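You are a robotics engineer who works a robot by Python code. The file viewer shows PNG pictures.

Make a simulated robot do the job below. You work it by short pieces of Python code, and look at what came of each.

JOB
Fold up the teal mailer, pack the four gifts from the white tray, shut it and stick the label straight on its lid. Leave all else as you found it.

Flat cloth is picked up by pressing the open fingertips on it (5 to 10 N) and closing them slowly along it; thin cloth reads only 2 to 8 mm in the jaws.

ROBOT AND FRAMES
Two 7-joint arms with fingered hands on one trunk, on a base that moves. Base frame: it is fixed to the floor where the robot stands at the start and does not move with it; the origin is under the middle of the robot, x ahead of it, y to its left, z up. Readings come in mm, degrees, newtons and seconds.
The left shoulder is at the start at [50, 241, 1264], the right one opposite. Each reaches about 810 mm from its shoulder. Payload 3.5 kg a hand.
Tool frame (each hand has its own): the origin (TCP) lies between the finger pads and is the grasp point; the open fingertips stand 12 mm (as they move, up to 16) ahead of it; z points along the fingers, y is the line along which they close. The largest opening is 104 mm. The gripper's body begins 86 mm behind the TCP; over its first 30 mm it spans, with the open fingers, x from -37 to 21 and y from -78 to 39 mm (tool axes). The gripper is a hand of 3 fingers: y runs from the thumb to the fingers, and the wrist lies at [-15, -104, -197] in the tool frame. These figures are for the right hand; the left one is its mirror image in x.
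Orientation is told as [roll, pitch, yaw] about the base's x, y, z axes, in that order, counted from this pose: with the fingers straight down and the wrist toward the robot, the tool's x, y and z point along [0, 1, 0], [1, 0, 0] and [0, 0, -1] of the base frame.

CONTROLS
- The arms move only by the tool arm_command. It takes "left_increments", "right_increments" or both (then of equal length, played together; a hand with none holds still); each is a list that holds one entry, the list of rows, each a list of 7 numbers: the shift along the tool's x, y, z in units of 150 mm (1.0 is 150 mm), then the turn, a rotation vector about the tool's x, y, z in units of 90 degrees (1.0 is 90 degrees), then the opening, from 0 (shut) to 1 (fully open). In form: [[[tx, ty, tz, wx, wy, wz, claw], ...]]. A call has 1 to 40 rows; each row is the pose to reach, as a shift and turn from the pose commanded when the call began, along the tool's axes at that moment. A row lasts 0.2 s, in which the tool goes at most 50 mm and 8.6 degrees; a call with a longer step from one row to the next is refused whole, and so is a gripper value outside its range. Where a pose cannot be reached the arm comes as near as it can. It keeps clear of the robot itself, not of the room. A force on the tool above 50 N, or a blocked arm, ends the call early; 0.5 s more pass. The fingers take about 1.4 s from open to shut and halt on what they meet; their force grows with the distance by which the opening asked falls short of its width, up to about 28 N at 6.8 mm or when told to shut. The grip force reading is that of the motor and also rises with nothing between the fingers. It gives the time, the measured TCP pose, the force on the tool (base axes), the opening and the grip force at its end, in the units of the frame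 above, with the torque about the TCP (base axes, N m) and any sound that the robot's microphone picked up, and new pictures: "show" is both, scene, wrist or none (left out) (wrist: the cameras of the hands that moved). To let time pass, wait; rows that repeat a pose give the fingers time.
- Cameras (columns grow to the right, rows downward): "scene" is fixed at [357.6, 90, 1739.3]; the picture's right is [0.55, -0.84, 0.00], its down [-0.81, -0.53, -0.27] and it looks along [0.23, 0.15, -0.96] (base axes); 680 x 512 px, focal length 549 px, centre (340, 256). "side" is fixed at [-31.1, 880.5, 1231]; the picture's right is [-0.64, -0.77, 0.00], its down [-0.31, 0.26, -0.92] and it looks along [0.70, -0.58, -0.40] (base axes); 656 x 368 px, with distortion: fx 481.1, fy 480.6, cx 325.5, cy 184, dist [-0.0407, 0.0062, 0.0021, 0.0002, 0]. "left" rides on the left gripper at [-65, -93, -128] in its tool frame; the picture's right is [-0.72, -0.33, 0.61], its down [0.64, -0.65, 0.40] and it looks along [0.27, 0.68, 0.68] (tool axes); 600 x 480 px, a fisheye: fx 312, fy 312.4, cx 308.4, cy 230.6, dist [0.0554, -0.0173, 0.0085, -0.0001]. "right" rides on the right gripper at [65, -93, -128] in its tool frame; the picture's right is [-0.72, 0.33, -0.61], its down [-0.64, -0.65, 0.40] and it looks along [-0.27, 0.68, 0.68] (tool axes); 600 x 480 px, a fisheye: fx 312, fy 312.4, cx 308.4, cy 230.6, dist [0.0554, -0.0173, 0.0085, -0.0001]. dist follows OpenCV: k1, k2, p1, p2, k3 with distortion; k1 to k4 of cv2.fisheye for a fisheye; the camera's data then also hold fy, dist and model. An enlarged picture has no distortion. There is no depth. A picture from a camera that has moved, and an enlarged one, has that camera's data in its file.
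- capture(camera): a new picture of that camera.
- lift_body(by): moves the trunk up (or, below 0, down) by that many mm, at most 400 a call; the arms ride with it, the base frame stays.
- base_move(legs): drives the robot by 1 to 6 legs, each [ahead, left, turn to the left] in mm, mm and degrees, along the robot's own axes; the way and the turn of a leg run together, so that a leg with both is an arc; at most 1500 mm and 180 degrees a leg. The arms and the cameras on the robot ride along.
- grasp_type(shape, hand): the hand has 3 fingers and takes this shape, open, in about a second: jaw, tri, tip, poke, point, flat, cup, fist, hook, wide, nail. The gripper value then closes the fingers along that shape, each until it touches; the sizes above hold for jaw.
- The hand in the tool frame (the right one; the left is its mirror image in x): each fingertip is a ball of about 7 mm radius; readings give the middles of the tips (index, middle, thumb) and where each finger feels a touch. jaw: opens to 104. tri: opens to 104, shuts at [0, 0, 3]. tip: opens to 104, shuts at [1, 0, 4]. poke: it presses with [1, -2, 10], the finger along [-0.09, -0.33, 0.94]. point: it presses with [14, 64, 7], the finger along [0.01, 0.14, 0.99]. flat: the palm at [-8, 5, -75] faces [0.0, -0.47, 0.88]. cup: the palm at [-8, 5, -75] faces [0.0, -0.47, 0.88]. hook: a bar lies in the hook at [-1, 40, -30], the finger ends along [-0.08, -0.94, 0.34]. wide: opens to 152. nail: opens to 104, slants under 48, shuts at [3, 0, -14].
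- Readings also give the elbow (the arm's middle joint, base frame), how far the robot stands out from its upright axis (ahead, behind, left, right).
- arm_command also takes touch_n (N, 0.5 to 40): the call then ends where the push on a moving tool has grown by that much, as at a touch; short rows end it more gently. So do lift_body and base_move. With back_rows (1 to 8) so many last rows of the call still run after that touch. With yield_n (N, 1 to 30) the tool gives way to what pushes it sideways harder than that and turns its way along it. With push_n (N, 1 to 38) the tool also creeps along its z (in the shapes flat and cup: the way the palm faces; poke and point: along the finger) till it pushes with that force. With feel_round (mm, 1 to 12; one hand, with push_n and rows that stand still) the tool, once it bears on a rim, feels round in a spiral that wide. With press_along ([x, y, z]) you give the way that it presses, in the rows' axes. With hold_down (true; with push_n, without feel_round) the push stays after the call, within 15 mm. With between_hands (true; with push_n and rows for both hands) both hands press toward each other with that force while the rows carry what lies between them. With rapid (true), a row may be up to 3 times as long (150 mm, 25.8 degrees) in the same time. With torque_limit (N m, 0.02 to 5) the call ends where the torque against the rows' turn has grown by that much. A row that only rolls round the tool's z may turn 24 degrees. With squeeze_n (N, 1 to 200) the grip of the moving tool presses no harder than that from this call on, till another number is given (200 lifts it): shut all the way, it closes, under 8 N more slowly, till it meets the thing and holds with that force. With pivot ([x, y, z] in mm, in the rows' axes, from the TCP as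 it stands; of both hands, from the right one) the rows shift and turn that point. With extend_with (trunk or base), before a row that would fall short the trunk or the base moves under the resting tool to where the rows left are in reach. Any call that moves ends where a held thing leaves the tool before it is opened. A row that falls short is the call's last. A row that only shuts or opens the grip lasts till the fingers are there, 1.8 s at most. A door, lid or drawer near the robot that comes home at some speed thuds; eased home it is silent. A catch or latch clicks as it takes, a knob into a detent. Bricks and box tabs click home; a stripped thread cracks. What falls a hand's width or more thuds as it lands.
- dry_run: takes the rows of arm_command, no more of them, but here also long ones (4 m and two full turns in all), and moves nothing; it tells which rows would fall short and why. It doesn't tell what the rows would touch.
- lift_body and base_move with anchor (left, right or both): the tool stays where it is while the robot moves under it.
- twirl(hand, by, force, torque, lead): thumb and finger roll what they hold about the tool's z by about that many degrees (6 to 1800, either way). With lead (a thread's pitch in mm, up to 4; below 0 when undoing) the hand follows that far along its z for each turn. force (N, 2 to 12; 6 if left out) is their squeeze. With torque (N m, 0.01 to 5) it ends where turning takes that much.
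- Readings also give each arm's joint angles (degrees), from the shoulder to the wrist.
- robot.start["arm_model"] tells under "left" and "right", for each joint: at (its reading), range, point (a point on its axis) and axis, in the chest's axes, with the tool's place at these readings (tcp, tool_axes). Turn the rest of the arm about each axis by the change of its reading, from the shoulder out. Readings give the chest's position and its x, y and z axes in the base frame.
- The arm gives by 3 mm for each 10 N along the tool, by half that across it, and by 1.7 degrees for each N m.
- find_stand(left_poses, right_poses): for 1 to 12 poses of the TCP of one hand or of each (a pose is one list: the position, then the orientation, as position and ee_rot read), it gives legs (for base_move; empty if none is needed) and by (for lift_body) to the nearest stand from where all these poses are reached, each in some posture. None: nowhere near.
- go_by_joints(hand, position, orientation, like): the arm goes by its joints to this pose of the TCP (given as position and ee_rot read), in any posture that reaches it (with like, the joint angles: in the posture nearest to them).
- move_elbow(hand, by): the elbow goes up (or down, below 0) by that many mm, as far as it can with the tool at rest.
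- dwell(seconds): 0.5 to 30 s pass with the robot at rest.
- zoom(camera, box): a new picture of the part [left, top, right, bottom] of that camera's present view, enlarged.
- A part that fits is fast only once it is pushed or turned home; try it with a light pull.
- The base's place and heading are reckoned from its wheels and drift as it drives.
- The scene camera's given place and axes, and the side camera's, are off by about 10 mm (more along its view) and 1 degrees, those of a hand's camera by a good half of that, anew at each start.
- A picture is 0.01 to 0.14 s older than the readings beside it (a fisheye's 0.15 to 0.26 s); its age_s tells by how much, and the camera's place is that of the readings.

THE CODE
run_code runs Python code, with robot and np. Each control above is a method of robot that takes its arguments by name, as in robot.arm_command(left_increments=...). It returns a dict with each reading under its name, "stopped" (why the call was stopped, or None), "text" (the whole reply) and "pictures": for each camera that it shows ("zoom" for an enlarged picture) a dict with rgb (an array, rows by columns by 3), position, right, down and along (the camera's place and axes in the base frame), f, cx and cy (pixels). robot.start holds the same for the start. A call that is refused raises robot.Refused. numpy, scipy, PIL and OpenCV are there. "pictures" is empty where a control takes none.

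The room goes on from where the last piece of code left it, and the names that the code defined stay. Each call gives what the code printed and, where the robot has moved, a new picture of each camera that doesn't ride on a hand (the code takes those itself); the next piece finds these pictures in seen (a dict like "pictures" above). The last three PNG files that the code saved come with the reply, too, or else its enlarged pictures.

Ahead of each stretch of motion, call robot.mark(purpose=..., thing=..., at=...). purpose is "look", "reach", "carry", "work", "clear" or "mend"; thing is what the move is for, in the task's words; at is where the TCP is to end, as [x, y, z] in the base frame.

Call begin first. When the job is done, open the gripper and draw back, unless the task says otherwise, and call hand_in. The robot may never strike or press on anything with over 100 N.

Request:
begin()

```text
The code runs in /workdir/runs/start0.
clock: 0.0
left_position: [408.5, 205.2, 954.5]
left_ee_rot: [-0.1, 0.0, 0.0]
left_ft_force: [0.1, 1.2, -0.7]
left_moment: [0.0, 0.01, -0.03]
left_grip_width: 103.8
left_grasp_force: 0.0
left_shape: jaw
left_fingertips: [[-5.9, 58.1, 3.9], [10.5, 58.6, 3.6], [0.1, -58.7, 2.8]]
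left_joint angles: [10.7, 16.8, -13.8, 134.8, 6.8, -100.3, 21.8]
left_elbow: [110.7, 322.2, 980.1]
right_position: [400.1, -93.0, 1002.2]
right_ee_rot: [0.0, 0.0, 0.1]
right_ft_force: [0.7, -0.1, -0.7]
right_moment: [-0.03, 0.01, 0.01]
right_grip_width: 103.6
right_grasp_force: 0.0
right_shape: jaw
right_fingertips: [[6.4, 57.9, 2.9], [-11.7, 57.9, 3.6], [-0.5, -59.1, 2.2]]
right_joint angles: [21.0, -1.5, -30.9, 132.9, -12.9, -114.9, 23.2]
right_elbow: [162.0, -219.2, 981.1]
trunk travel left (down, up): [-360.0, 394.0]
robot x, y, heading: [0.4, -0.2, -0.0]
stands out: [483.0, 240.0, 384.0, 301.0]
chest position: [30.9, -0.0, 1265.7]
chest axes: [[0.9964, 0.0, -0.0844], [0.0, 1.0, 0.0], [0.0844, 0.0, 0.9964]]
at 0 s; pictures: scene, side
```

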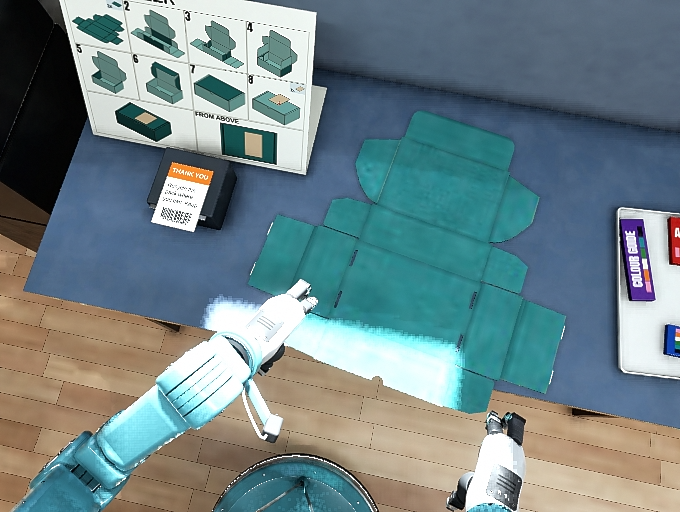

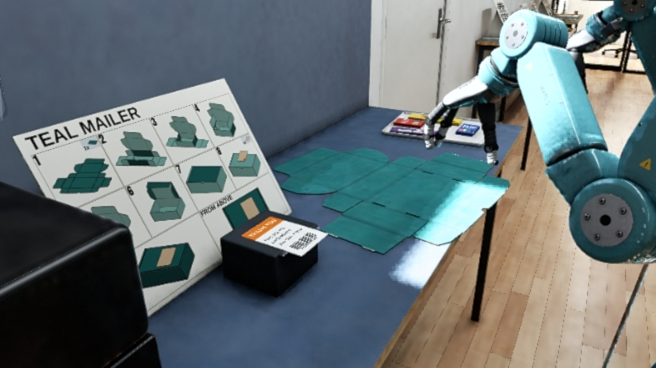

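```python
from PIL import Image
import json
def save(p,name):
    Image.fromarray(p['rgb']).save(name)
z=robot.zoom(camera='scene',box=[60,0,330,190]); save(z['pictures']['zoom'],'a.png'); print({k:v for k,v in z['pictures']['zoom'].items() if k!='rgb'}, z['pictures']['zoom']['rgb'].shape)
z=robot.zoom(camera='side',box=[0,70,300,320]); save(z['pictures']['zoom'],'b.png')
z=robot.zoom(camera='scene',box=[230,90,590,430]); save(z['pictures']['zoom'],'c.png')
print(robot.start.keys())
print(robot.start['arm_model'])
```

```text
{'position': array([ 357.6,   90. , 1739.3]), 'right': array([ 0.5485, -0.8362,  0.    ]), 'down': array([-0.8052, -0.5282, -0.2698]), 'along': array([ 0.2256,  0.148 , -0.9629]), 'f': 1382.9, 'cx': 705.2, 'cy': 644.7, 'age_s': 0.026} (512, 680, 3)
dict_keys(['stopped', 'text', 'clock', 'left_position', 'left_ee_rot', 'left_ft_force', 'left_moment', 'left_grip_width', 'left_grasp_force', 'left_shape', 'left_fingertips', 'left_joint angles', 'left_elbow', 'right_position', 'right_ee_rot', 'right_ft_force', 'right_moment', 'right_grip_width', 'right_grasp_force', 'right_shape', 'right_fingertips', 'right_joint angles', 'right_elbow', 'trunk travel left (down, up)', 'robot x, y, heading', 'stands out', 'chest position', 'chest axes', 'pictures', 'arm_model'])
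{'left': {'at': [10.68, 16.8, -13.81, 134.77, 6.81, -100.27, 21.82], 'range': [[-66.0, 170.0], [-23.0, 147.0], [-147.0, 147.0], [2.0, 144.0], [-164.0, 164.0], [-115.0, 115.0], [-172.0, 172.0]], 'point': [[20.0, 173.5, 0.0], [20.0, 240.5, 0.0], [36.1, 266.7, -85.1], [101.3, 321.1, -280.5], [174.5, 289.8, -231.3], [280.8, 220.5, -90.8], [317.5, 220.5, -131.8]], 'axis': [[0.0, -1.0, 0.0], [0.9827, 0.0, 0.1853], [-0.1774, -0.289, 0.9408], [-0.1826, -0.9297, -0.32], [-0.5616, 0.3658, -0.7422], [-0.277, -0.9283, -0.2479], [-0.6671, 0.0001, 0.745]], 'slides': [False, False, False, False, False, False, False], 'tcp': [401.5, 205.4, -278.5], 'tool_axes': [[0.0001, 1.0, -0.0001], [0.9964, -0.0001, 0.0844], [0.0844, -0.0001, -0.9964]]}, 'right': {'at': [20.99, -1.5, -30.88, 132.87, -12.94, -114.89, 23.24], 'range': [[-66.0, 170.0], [-23.0, 147.0], [-147.0, 147.0], [2.0, 144.0], [-164.0, 164.0], [-115.0, 115.0], [-172.0, 172.0]], 'point': [[20.0, -173.5, 0.0], [20.0, -240.5, 0.0], [52.4, -238.1, -84.4], [150.9, -217.9, -272.3], [204.3, -175.4, -208.2], [268.7, -107.6, -43.6], [305.4, -107.6, -84.6]], 'axis': [[0.0, -1.0, 0.0], [-0.9336, 0.0, -0.3582], [0.3581, 0.0262, -0.9333], [0.4872, -0.858, 0.1628], [0.3402, 0.3582, 0.8695], [0.2946, -0.9187, 0.2631], [0.6668, 0.0004, -0.7452]], 'slides': [False, False, False, False, False, False, False], 'tcp': [389.4, -92.4, -231.4], 'tool_axes': [[-0.0007, 1.0, 0.0], [0.9965, 0.0007, 0.0841], [0.0841, 0.0, -0.9965]]}}
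at 0 s; pictures: a.png, b.png, c.png
```

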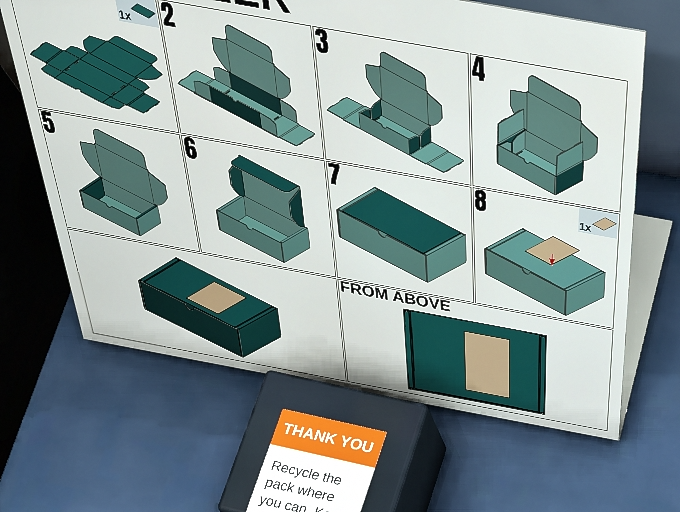

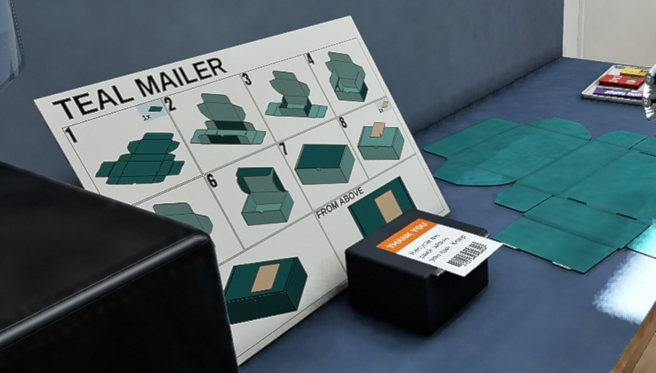

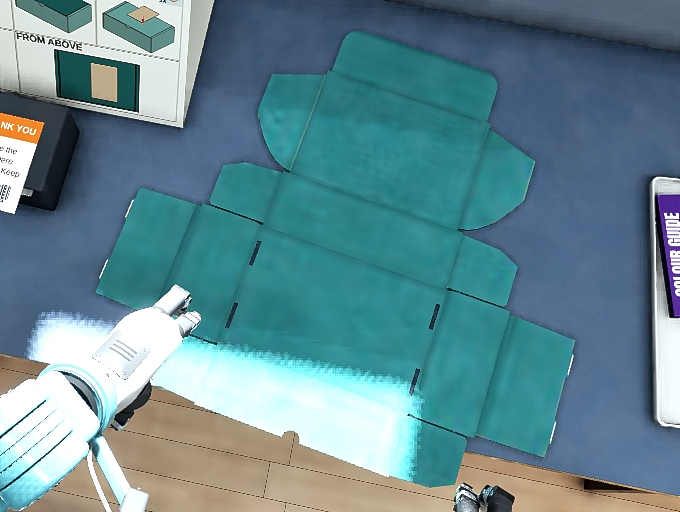

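```python
def zm(cam,box,name=None):
    z=robot.zoom(camera=cam,box=[int(b) for b in box])['pictures']['zoom']
    if name: save(z,name)
    return z
zm('scene',[120,0,250,80],'a.png'); zm('scene',[80,45,200,125],'b.png'); zm('scene',[190,20,320,120],'c.png')
```

```text
at 0 s; pictures: a.png, b.png, c.png
```

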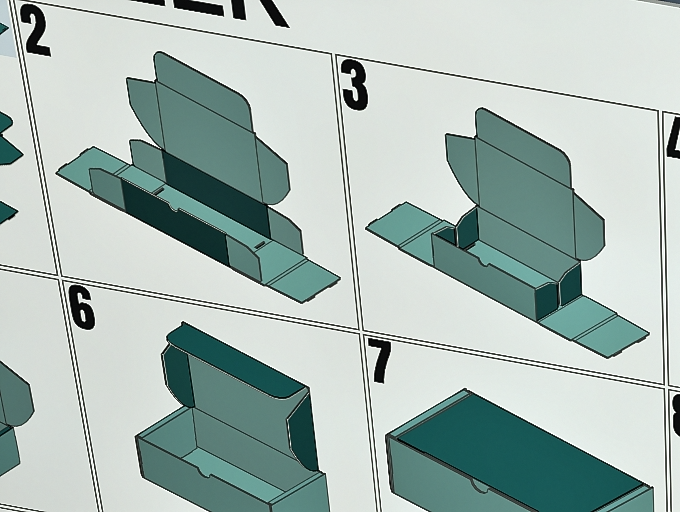

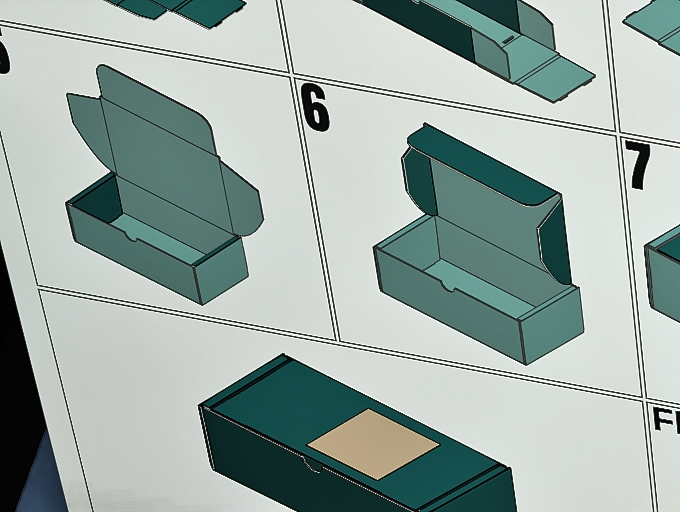

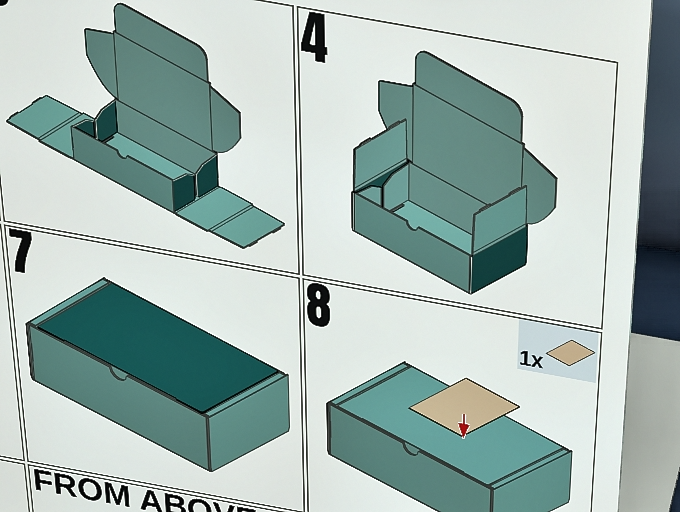

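```python
zm('scene',[100,90,310,180],'a.png'); zm('scene',[560,190,680,400],'b.png'); zm('side',[370,90,500,170],'c.png')
```

```text
at 0 s; pictures: a.png, b.png, c.png
```

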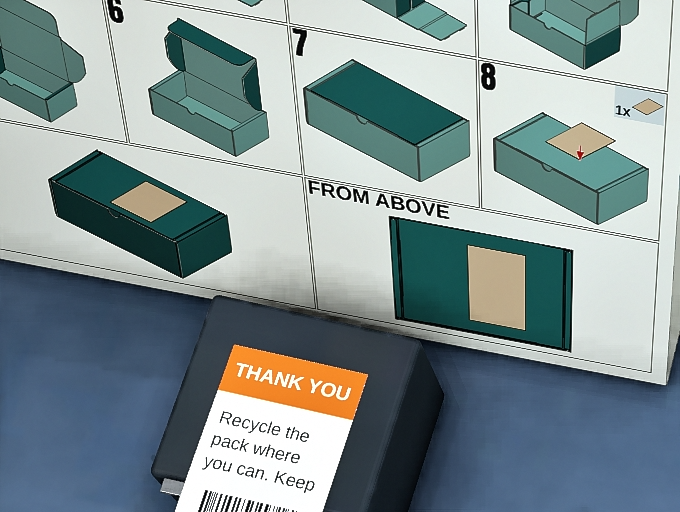

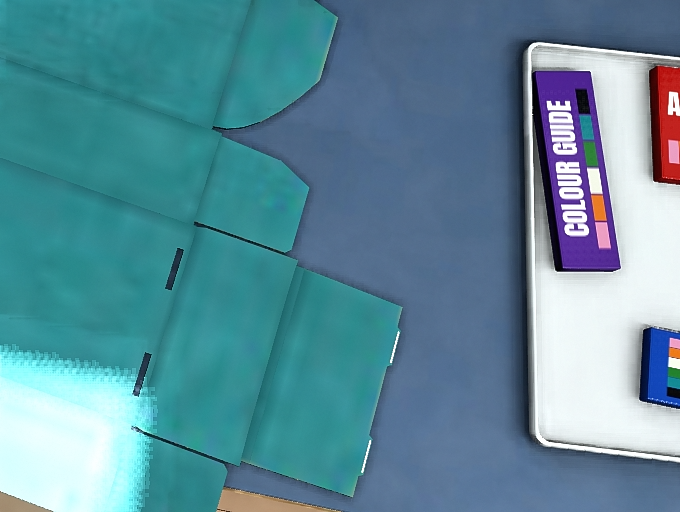

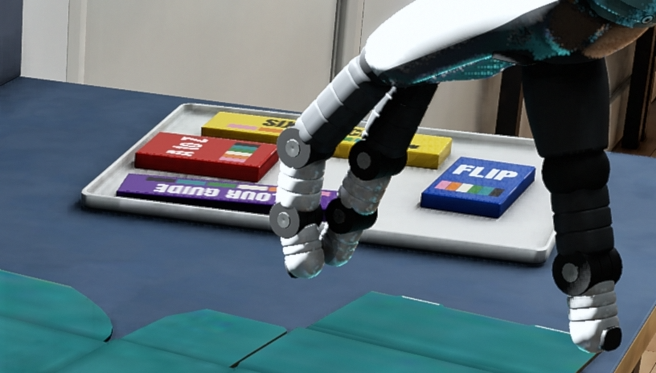

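```python
import cv2
L0=robot.capture(camera='left')['pictures']['left']; R0=robot.capture(camera='right')['pictures']['right']
print({k:v for k,v in L0.items() if k!='rgb'})
Image.fromarray(L0['rgb']).resize((1200,960),Image.LANCZOS).save('a.png'); Image.fromarray(R0['rgb']).resize((1200,960),Image.LANCZOS).save('b.png')
S0=robot.capture(camera='scene')['pictures']['scene']; D0=robot.capture(camera='side')['pictures']['side']
print({k:v for k,v in D0.items() if k!='rgb'})
print({k:v for k,v in S0.items() if k!='rgb'})
```

```text
{'position': array([ 313.7,  139.4, 1083.5]), 'right': array([-0.3268, -0.7192, -0.6132]), 'down': array([-0.6526,  0.641 , -0.4041]), 'along': array([ 0.6837,  0.2682, -0.6788]), 'f': 312.0, 'cx': 308.4, 'cy': 230.6, 'fy': 312.4, 'dist': array([ 0.0554, -0.0173,  0.0085, -0.0001]), 'model': 'fisheye', 'age_s': 0.225}
{'position': array([ -31.1,  880.5, 1231. ]), 'right': array([-0.6385, -0.7696,  0.    ]), 'down': array([-0.3103,  0.2574, -0.9151]), 'along': array([ 0.7043, -0.5843, -0.4031]), 'f': 481.1, 'cx': 325.5, 'cy': 184.0, 'fy': 480.6, 'dist': array([-0.0407,  0.0062,  0.0021,  0.0002,  0.    ]), 'model': 'radial', 'age_s': 0.038}
{'position': array([ 357.6,   90. , 1739.3]), 'right': array([ 0.5485, -0.8362,  0.    ]), 'down': array([-0.8052, -0.5282, -0.2698]), 'along': array([ 0.2256,  0.148 , -0.9629]), 'f': 549.1, 'cx': 340.0, 'cy': 256.0, 'age_s': 0.026}
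at 0 s; pictures: a.png, b.png
```

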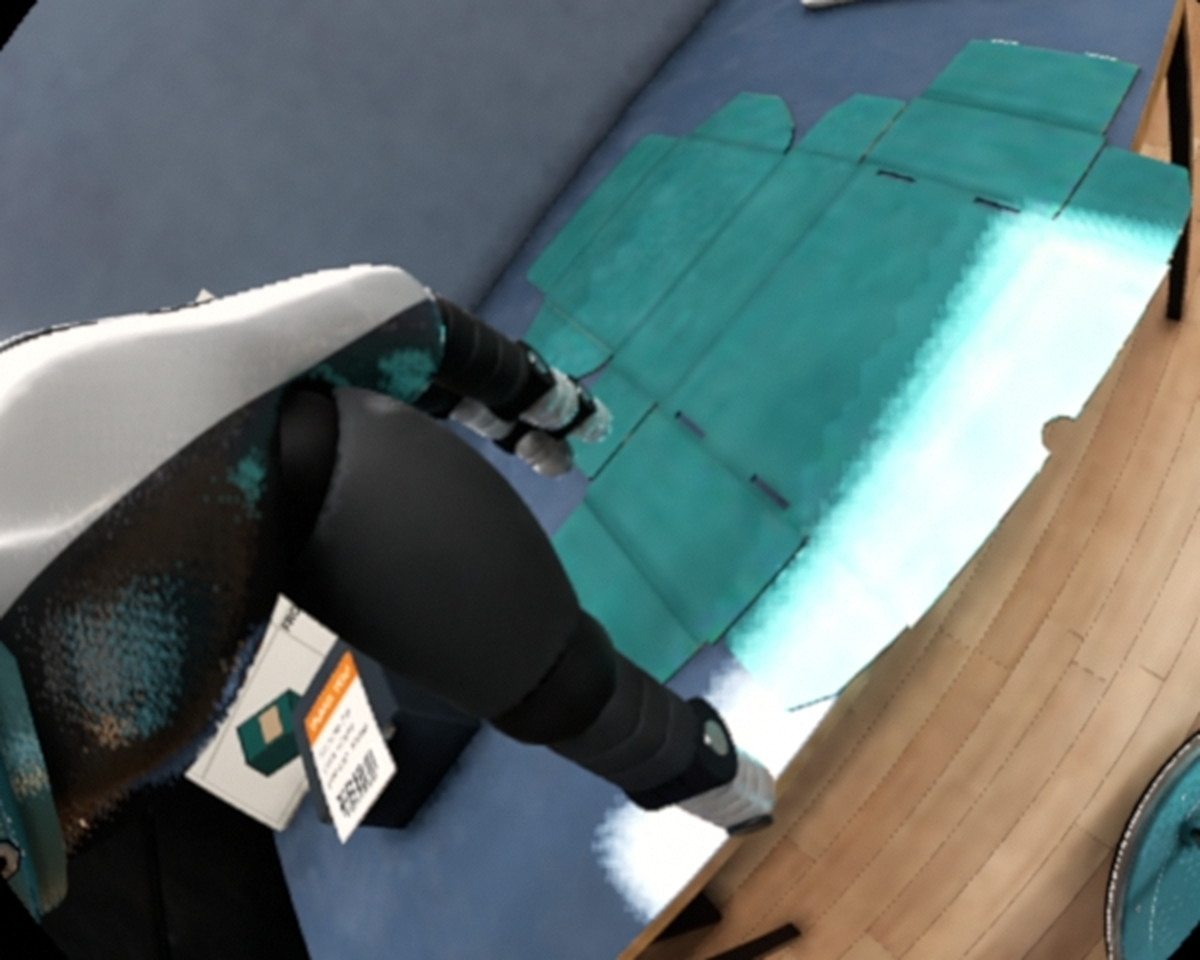

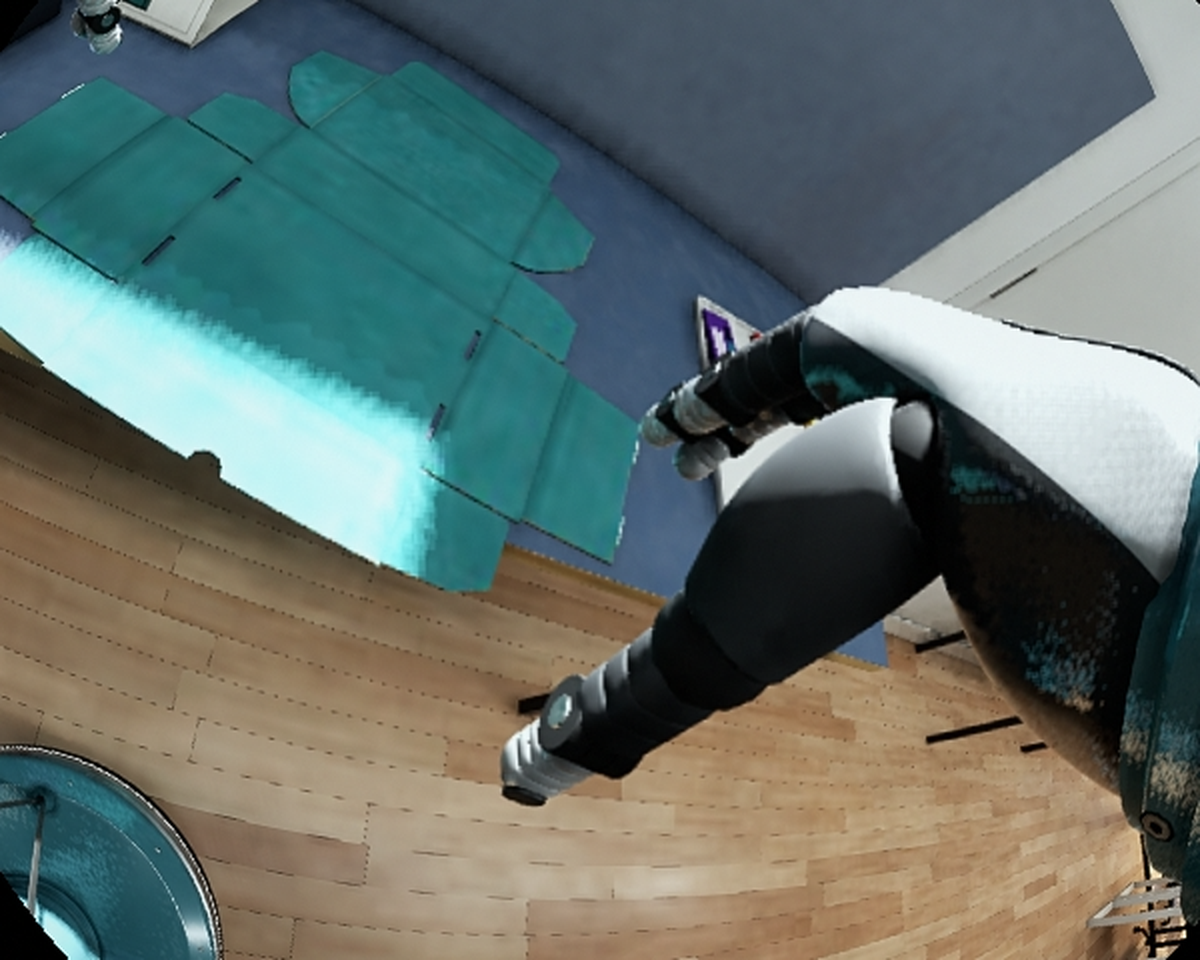

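```python
from scipy.spatial.transform import Rotation as Rot
from scipy.optimize import least_squares
np.set_printoptions(precision=1,suppress=True,linewidth=160)
def camR(c): return np.array([c['right'],c['down'],c['along']],float)
def Kof(c): return np.array([[c['f'],0,c['cx']],[0,c.get('fy',c['f']),c['cy']],[0,0,1.]])
def proj(c,P):
    P=np.atleast_2d(np.array(P,float)); X=(P-np.array(c['position']))@camR(c).T
    m=c.get('model')
    if m=='fisheye':
        r=np.hypot(X[:,0],X[:,1]); th=np.arctan2(r,X[:,2]); k=c['dist']
        td=th*(1+k[0]*th**2+k[1]*th**4+k[2]*th**6+k[3]*th**8)
        x=X[:,0]/np.maximum(r,1e-9)*td; y=X[:,1]/np.maximum(r,1e-9)*td
    else:
        x=X[:,0]/X[:,2]; y=X[:,1]/X[:,2]
        if m=='radial':
            k1,k2,p1,p2,k3=c['dist']; r2=x*x+y*y; g=1+k1*r2+k2*r2**2+k3*r2**3
            x,y=x*g+2*p1*x*y+p2*(r2+2*x*x), y*g+p1*(r2+2*y*y)+2*p2*x*y
    return np.stack([c['f']*x+c['cx'],c.get('fy',c['f'])*y+c['cy']],1)
def ray(c,uv):
    uv=np.array(uv,float).reshape(1,1,2); m=c.get('model')
    if m=='fisheye':
        x=(uv[0,0,0]-c['cx'])/c['f']; y=(uv[0,0,1]-c['cy'])/c['fy']; td=np.hypot(x,y); k=c['dist']; th=td
        for _ in range(30): th=td/(1+k[0]*th**2+k[1]*th**4+k[2]*th**6+k[3]*th**8)
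        d=np.array([x/td*np.sin(th),y/td*np.sin(th),np.cos(th)])
    else:
        if m=='radial': n=cv2.undistortPoints(uv,Kof(c),np.array(c['dist']))[0,0]
        else: n=[(uv[0,0,0]-c['cx'])/c['f'],(uv[0,0,1]-c['cy'])/c['f']]
        d=np.array([n[0],n[1],1.]); d/=np.linalg.norm(d)
    return np.array(c['position'],float), d@camR(c)
def onz(c,uv,z):
    o,d=ray(c,uv); return o+d*(z-o[2])/d[2]
def tri(obs):
    A=np.zeros((3,3)); b=np.zeros(3); rs=[ray(c,uv) for c,uv in obs]
    for o,d in rs:
        M=np.eye(3)-np.outer(d,d); A+=M; b+=M@o
    p=np.linalg.solve(A,b)
    return p,[round(float(np.linalg.norm(np.cross(p-o,d))),1) for o,d in rs]
Zc=zm('scene',[230,90,590,430])
pts={'sLb':[(Zc,(255.5,253)),(L0,(690/2,424/2)),(R0,(228/2,187/2))],
'sLf':[(Zc,(231,315)),(L0,(770/2,491/2)),(R0,(158/2,250/2))],
'sRb':[(Zc,(434,317)),(L0,(896/2,176/2)),(R0,(474/2,344/2))],
'sRf':[(Zc,(414.5,381)),(L0,(997/2,205/2)),(R0,(437/2,420/2))]}
for k,o in pts.items(): print(k,tri(o),tri(o[1:]))
```

```text
sLb (array([595.7, 204.6, 784.2]), [9.9, 5.4, 5.0]) (array([595.7, 199.1, 786.1]), [1.5, 1.5])
sLf (array([516.2, 188. , 783.2]), [9.6, 6.4, 4.8]) (array([513.8, 181. , 789.2]), [2.5, 2.5])
sRb (array([635.4, -13. , 794.1]), [10.9, 7.7, 4.0]) (array([628.7, -17.2, 799.1]), [2.2, 2.2])
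sRf (array([556.9, -29.4, 796.9]), [10.2, 8.3, 3.5]) (array([550.3, -32.6, 802.5]), [3.4, 3.4])
at 0 s; pictures: 015_zoom.png
```

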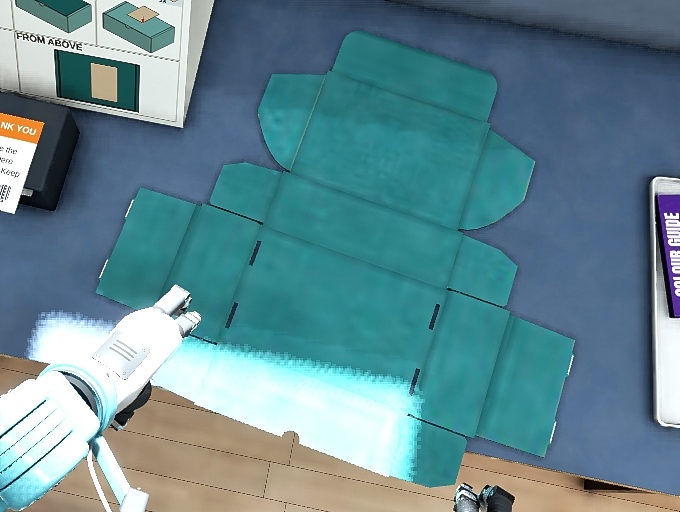

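```python
def ortho(c,z,x0,x1,y0,y1,s=1.0,grid=50,yaw=0,org=(0,0)):
    # picture up = +x(local), left=+y(local)
    H=int((x1-x0)*s); W=int((y1-y0)*s)
    xs=x1-(np.arange(H)+.5)/s; ys=y1-(np.arange(W)+.5)/s
    X,Y=np.meshgrid(xs,ys,indexing='ij'); a=np.radians(yaw)
    P=np.stack([org[0]+X*np.cos(a)-Y*np.sin(a),org[1]+X*np.sin(a)+Y*np.cos(a),np.full_like(X,z)],-1).reshape(-1,3)
    uv=proj(c,P).reshape(H,W,2).astype(np.float32)
    im=cv2.remap(c['rgb'],uv[...,0],uv[...,1],cv2.INTER_CUBIC).copy()
    if grid:
        ov=im.copy()
        for x in np.arange(np.ceil(x0/grid)*grid,x1,grid):
            r=int((x1-x)*s); cv2.line(ov,(0,r),(W,r),(255,255,0),1); cv2.putText(im,str(int(x)),(2,r-2),0,0.4,(255,0,0),1); cv2.putText(ov,str(int(x)),(2,r-2),0,0.4,(255,0,0),1)
        for y in np.arange(np.ceil(y0/grid)*grid,y1,grid):
            q=int((y1-y)*s); cv2.line(ov,(q,0),(q,H),(255,255,0),1); cv2.putText(im,str(int(y)),(q+2,12),0,0.4,(255,0,0),1); cv2.putText(ov,str(int(y)),(q+2,12),0,0.4,(255,0,0),1)
        im=cv2.addWeighted(im,0.7,ov,0.3,0)
    return im
Image.fromarray(ortho(S0,790,200,1150,-500,850,0.9,100)).save('a.png')
```

```text
at 0 s; pictures: a.png
```

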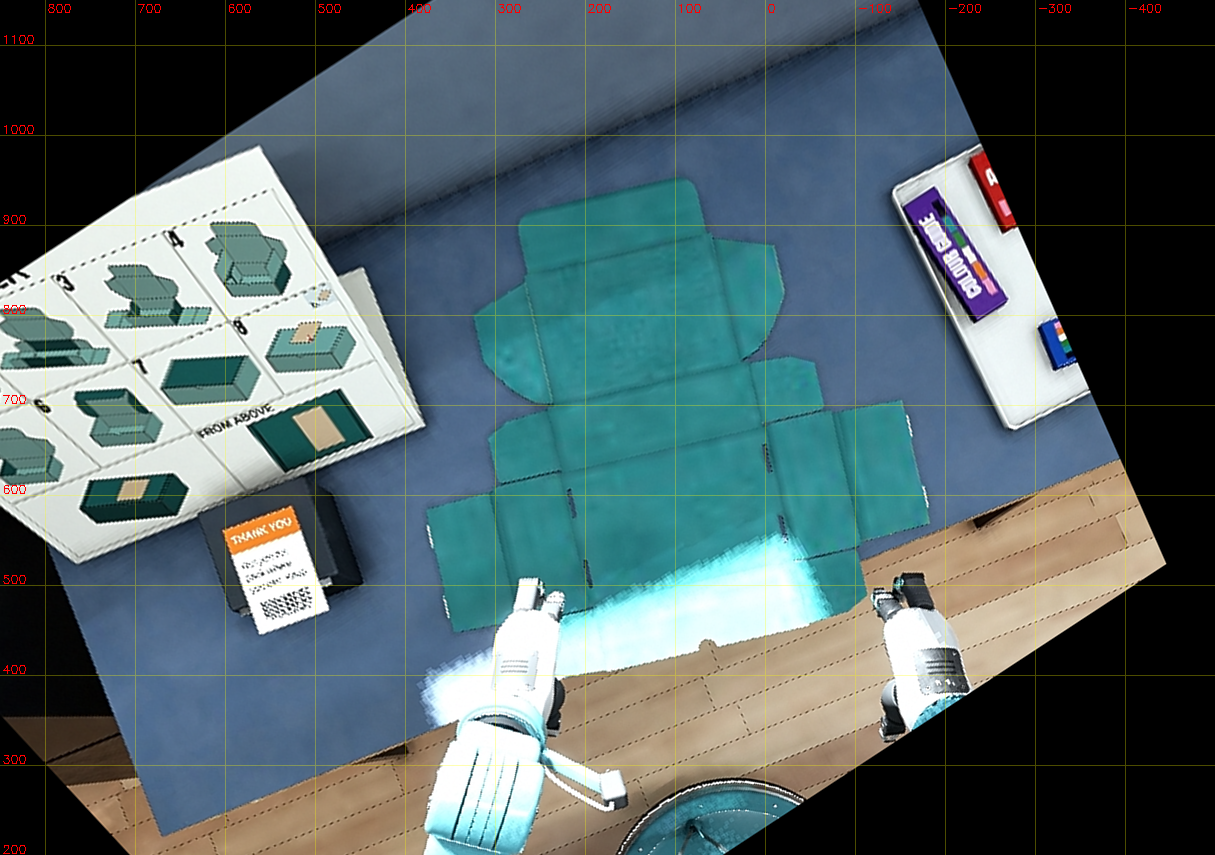

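```python
zm('side',[310,180,440,260],'a.png'); zm('side',[265,140,395,215],'b.png'); zm('side',[390,140,520,250],'c.png')
```

```text
at 0 s; pictures: a.png, b.png, c.png
```

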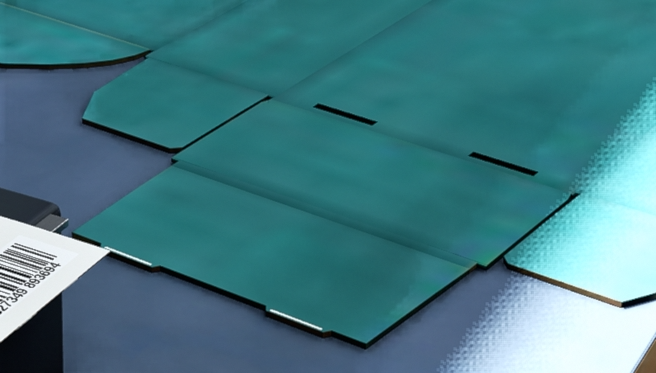

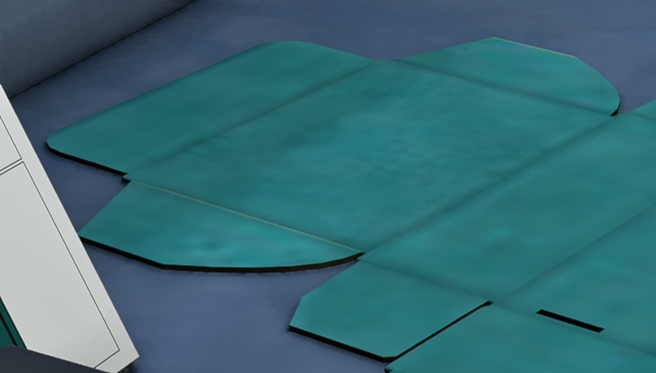

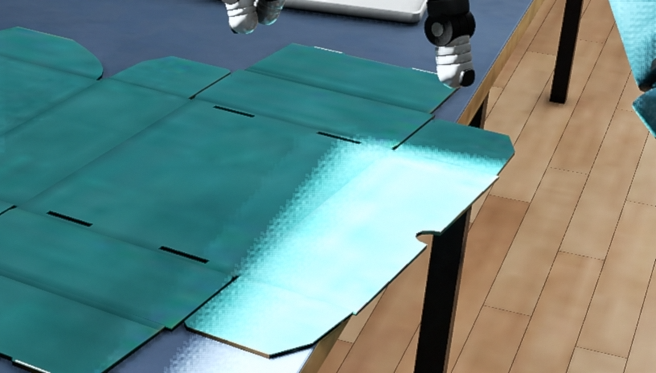

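```python
import os,glob
def tiles(cam,box,tw,th):
    out=[]
    nx=int(np.ceil((box[2]-box[0])/(tw*0.9))); ny=int(np.ceil((box[3]-box[1])/(th*0.9)))
    for x in np.linspace(box[0],box[2]-tw,nx):
        for y in np.linspace(box[1],box[3]-th,ny):
            out.append(zm(cam,[x,y,x+tw,y+th]))
    return out
def grid3(z,x0,x1,y0,y1,s,yaw=0,org=(0,0)):
    H=int((x1-x0)*s); W=int((y1-y0)*s)
    xs=x1-(np.arange(H)+.5)/s; ys=y1-(np.arange(W)+.5)/s
    X,Y=np.meshgrid(xs,ys,indexing='ij'); a=np.radians(yaw)
    return np.stack([org[0]+X*np.cos(a)-Y*np.sin(a),org[1]+X*np.sin(a)+Y*np.cos(a),np.full_like(X,z)],-1)
def mosaic(ts,G):
    H,W=G.shape[:2]; acc=np.zeros((H,W,3)); ws=np.zeros((H,W))
    for c in ts:
        uv=proj(c,G.reshape(-1,3)).reshape(H,W,2).astype(np.float32)
        front=((G-c['position'])@np.array(c['along']))>0
        h,w=c['rgb'].shape[:2]
        wt=np.clip(np.minimum(np.minimum(uv[...,0],w-1-uv[...,0]),np.minimum(uv[...,1],h-1-uv[...,1])),0,None)*front
        im=cv2.remap(c['rgb'],uv[...,0]-0.5,uv[...,1]-0.5,cv2.INTER_LINEAR)
        acc+=im*wt[...,None]; ws+=wt
    return (acc/np.maximum(ws,1e-6)[...,None]).astype(np.uint8)
TS=tiles('scene',[220,90,600,440],160,120)
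TD=tiles('side',[260,135,530,265],110,62)
TL=tiles('left',[240,0,600,380],150,120)
TR=tiles('right',[0,10,340,310],150,120)
print(len(TS),len(TD),len(TL),len(TR), {k:v for k,v in TL[0].items() if k!='rgb'})
G=grid3(792,360,980,-220,420,1.5)
Ms=[mosaic(t,G) for t in (TS,TD,TL,TR)]
Image.fromarray(np.vstack([np.hstack(Ms[:2]),np.hstack(Ms[2:])])).save('a.png')
```

```text
12 9 12 9 {'position': array([ 313.7,  139.4, 1083.5]), 'right': array([-0.3, -0.7, -0.6]), 'down': array([-0.7,  0.6, -0.4]), 'along': array([ 0.7,  0.3, -0.7]), 'f': 1028.3, 'cx': 272.2, 'cy': 950.6, 'age_s': 0.225}
at 0 s; pictures: a.png
```

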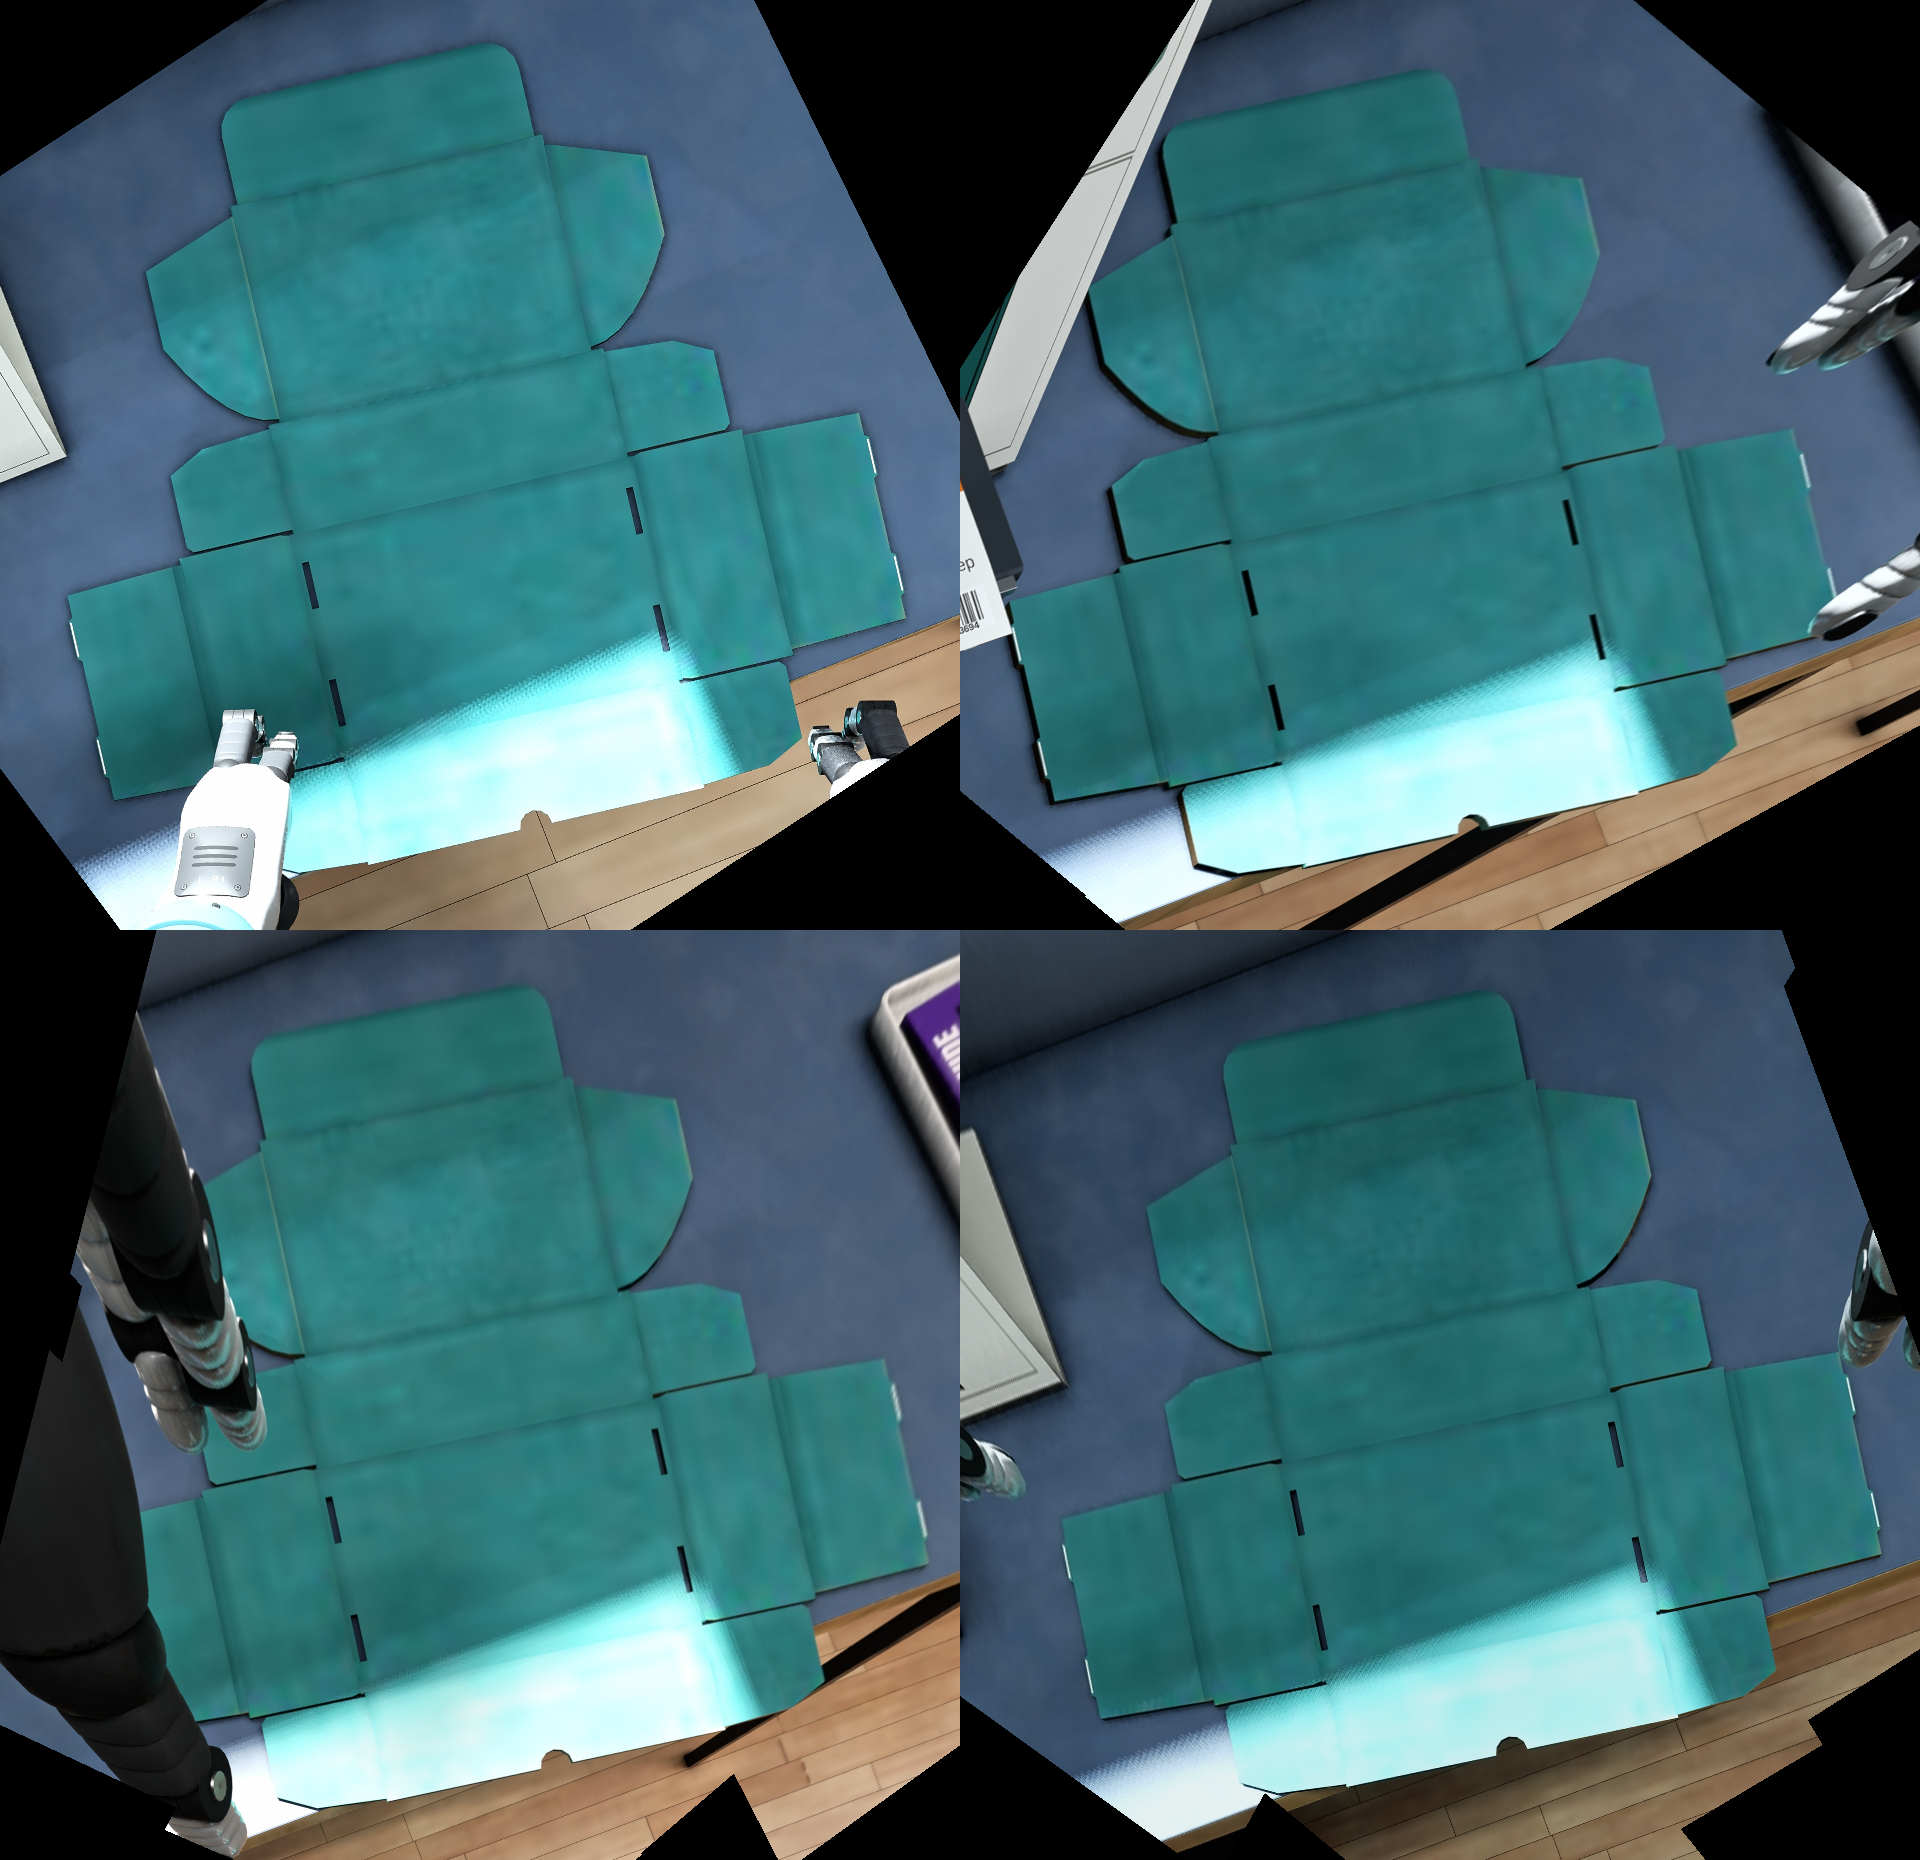

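```python
R_HOME=np.array([[0,1,0],[1,0,0],[0,0,-1]],float).T
def Rof(rpy): return Rot.from_euler('xyz',rpy,degrees=True).as_matrix()@R_HOME
def rpyof(R): return Rot.from_matrix(R@R_HOME.T).as_euler('xyz',degrees=True)
st=robot.start
def tipsW(r,h): return np.array(r[h+'_position'])+np.array(r[h+'_fingertips'])@Rof(r[h+'_ee_rot']).T
print(tipsW(st,'left'),tipsW(st,'right'))
def draw(c,P,col=(255,0,0),rad=7,im=None):
    im=c['rgb'].copy() if im is None else im
    for p in np.atleast_2d(P):
        uv=proj(c,p)[0]; d=np.dot(p-c['position'],c['along'])
        if d>0 and np.all(np.abs(uv)<5000):
            cv2.circle(im,(int(uv[0]*16),int(uv[1]*16)),int(16*rad*c['f']/d),col,1,cv2.LINE_AA,4)
    return im
T=np.vstack([tipsW(st,'left'),tipsW(st,'right')])
Z1=zm('side',[415,110,515,170]); Z2=zm('scene',[240,270,350,385]); Z3=zm('scene',[440,400,550,512])
for z,n in ((Z1,'a'),(Z2,'b'),(Z3,'c')): Image.fromarray(draw(z,T)).save(n+'.png')
print(proj(Z1,T))
```

```text
[[466.6 199.3 950.6]
 [467.1 215.7 950.9]
 [349.8 205.3 951.7]] [[ 458.   -86.5  999.3]
 [ 458.  -104.6  998.6]
 [ 341.   -93.6 1000. ]]
[[ 174.4  208.3]
 [ 137.3  218.8]
 [ 519.7  320.6]
 [ 738.8  -96.5]
 [ 765.7 -102.2]
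 [1103.1  -35.5]]
at 0 s; pictures: a.png, b.png, c.png
```

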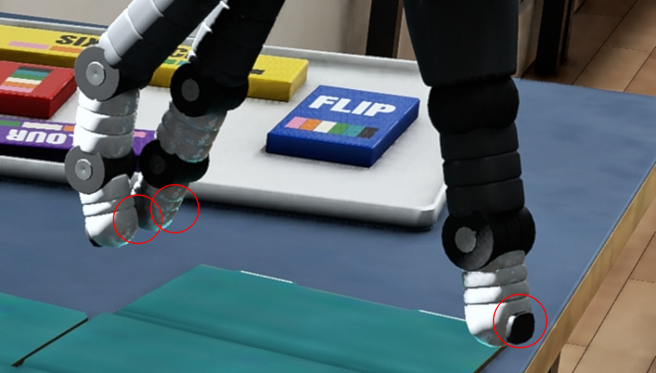

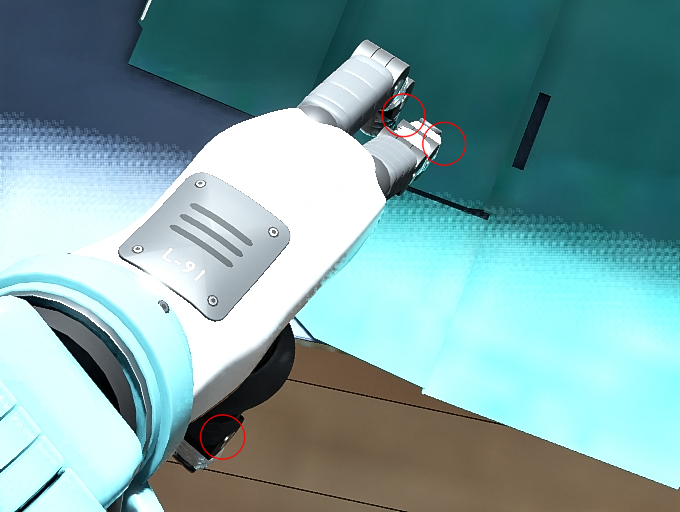

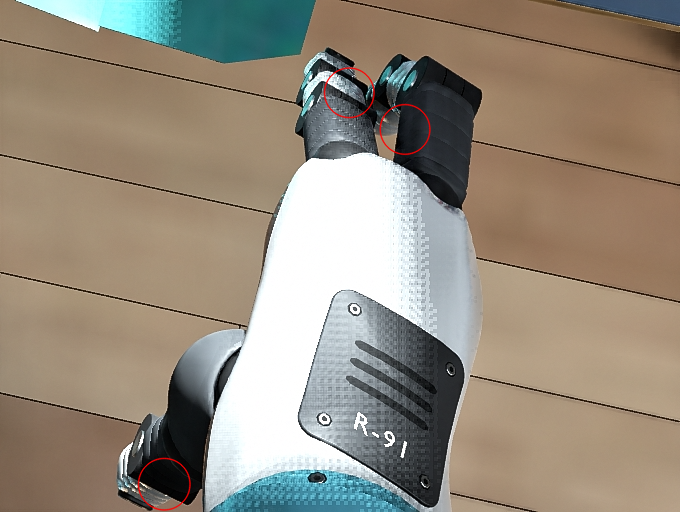

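```python
CAMS=['scene','side','left','right']; offs=[(0,0),(960,0),(0,930),(960,930)]; C0={'scene':S0,'side':D0,'left':L0,'right':R0}
PX=[[(310.5,585),(1250,593),(333.5,1519.5),(1297.5,1512.5)],
[(337.5,702.5),(1276.5,707.5),(358.5,1638),(1320,1627.5)],
[(634.5,510.5),(1570.5,522),(659.5,1451.5),(1615.5,1444.5)],
[(661.5,628),(1597.5,636.5),(685,1569),(1639.5,1559.5)],
[(647,156),(1583,179),(677,1099),(1636,1100)],
[(146,272),(1091,287),None,(1147,1207)],
[(859,413),(1793,430),(885,1359),None],
[(905,618),None,(928,1563),(1881,1554)],
[(68,596),(1014,601),None,(1062,1518)],
[(114,799),(1056,800),None,(1101,1717)],
[(542,135),(1477,159),(572,1077),(1535,1080)],
[(232,207),(1172,227),(261,1141),(1231,1146)],
[(368,864),(1305,865),(388,1801),(1347,1787)],
[(704,788),(1638,793),(725,1729),(1678,1717)],
[(714,351),(1649,367),(740,1294),(1696,1289)]]
obs=[]
for i,row in enumerate(PX):
    for cn,o,p in zip(CAMS,offs,row):
        if p is None: continue
        P=np.array([980-(p[1]-o[1])/1.5,420-(p[0]-o[0])/1.5,792.]); d=P-C0[cn]['position']; d/=np.linalg.norm(d)
        obs.append((cn,i,camR(C0[cn])@d))
known=[('side',Z1,(112,222),T[1],2),('side',Z1,(152,208),T[0],2),('side',Z1,(495,322),T[2],1.5),
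('scene',Z2,(195,447),T[2],2.5),('scene',Z3,(142,482),T[5],2.5),('scene',Z3,(324,78),T[3],3)]
def corr(c,p):
    c=dict(c); Rm=camR(c); Rn=Rot.from_rotvec(np.radians(p[3:6])).as_matrix()@Rm
    c['position']=np.array(c['position'])+p[:3]@Rm; c['right'],c['down'],c['along']=Rn; return c
def res(x):
    r=[]; cs={cn:corr(C0[cn],x[6*k:6*k+6]) for k,cn in enumerate(CAMS)}
    for k,cn in enumerate(CAMS):
        s=(1 if k<2 else .55); r+=list(x[6*k:6*k+3]/(s*np.array([6,6,12]))) + list(x[6*k+3:6*k+6]/(s*0.6))
    z=x[24]; XY=x[25:].reshape(-1,2)
    for cn,i,dc in obs:
        c=cs[cn]; d=dc@camR(c); P=c['position']+d*(z-c['position'][2])/d[2]
        r+=list((P[:2]-XY[i])/0.8)
    for cn,Z,uv,P,s in known:
        dc=camR(Z)@ray(Z,uv)[1]; c=cs[cn]; d=dc@camR(c); r+=list(np.cross(P-c['position'],d)/s)
    return np.array(r)
x0=np.r_[np.zeros(24),792,np.tile([600,100],len(PX))]
sol=least_squares(res,x0); x=sol.x
print(sol.cost,x[:24].reshape(4,6),x[24]); XY=x[25:].reshape(-1,2); print(XY)
cov=np.linalg.inv(sol.jac.T@sol.jac); print(np.sqrt(np.diag(cov))[24:29])
CC={cn:x[6*k:6*k+6] for k,cn in enumerate(CAMS)}
org=XY[:4].mean(0); v=(XY[0]+XY[1]-XY[2]-XY[3]); yaw=np.degrees(np.arctan2(v[1],v[0]))-90; print(org,yaw)
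G=grid3(x[24],-180,380,-310,310,2,yaw,org)
def gridlines(im,x1,y1,s,step=20):
    im=im.copy(); ov=im.copy(); H,W=im.shape[:2]
    for xx in np.arange(np.floor(x1/step)*step,x1-H/s,-step):
        r=int((x1-xx)*s); cv2.line(ov,(0,r),(W,r),(255,255,0),1)
    for yy in np.arange(np.floor(y1/step)*step,y1-W/s,-step):
        q=int((y1-yy)*s); cv2.line(ov,(q,0),(q,H),(255,255,0),1)
    im=cv2.addWeighted(im,0.8,ov,0.2,0)
    for xx in np.arange(np.floor(x1/step)*step,x1-H/s,-step): cv2.putText(im,str(int(xx)),(2,int((x1-xx)*s)+4),0,0.4,(255,60,0),1)
    for yy in np.arange(np.floor(y1/step)*step,y1-W/s,-step): cv2.putText(im,str(int(yy)),(int((y1-yy)*s)-12,12),0,0.4,(255,60,0),1)
    return im
Image.fromarray(gridlines(mosaic([corr(t,CC['scene']) for t in TS],G),380,310,2)).save('a.png')
```

```text
18.959927573972966 [[ 3.1 -2.2  2.1  0.1 -0.6 -0.8]
 [ 5.1  0.4 -0.8 -0.2 -0.1 -0.4]
 [-2.7  2.  14.5 -0.3 -0.1  0.2]
 [-0.7  4.1  0.2 -0.5  0.1 -0.1]] 781.8164933884738
[[ 599.   203.4]
 [ 519.6  186.7]
 [ 646.   -15.6]
 [ 566.7  -32.6]
 [ 884.7  -28.2]
 [ 811.7  309.8]
 [ 709.  -168.4]
 [ 570.8 -197.1]
 [ 594.6  365.8]
 [ 457.1  337.6]
 [ 899.3   42.6]
 [ 854.   252.3]
 [ 410.4  167.8]
 [ 458.6  -59.1]
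 [ 753.   -70.7]]
[1.6 1.8 1.8 1.5 1.6]
[582.8  85.5] 12.108613198315297
at 0 s; pictures: a.png
```

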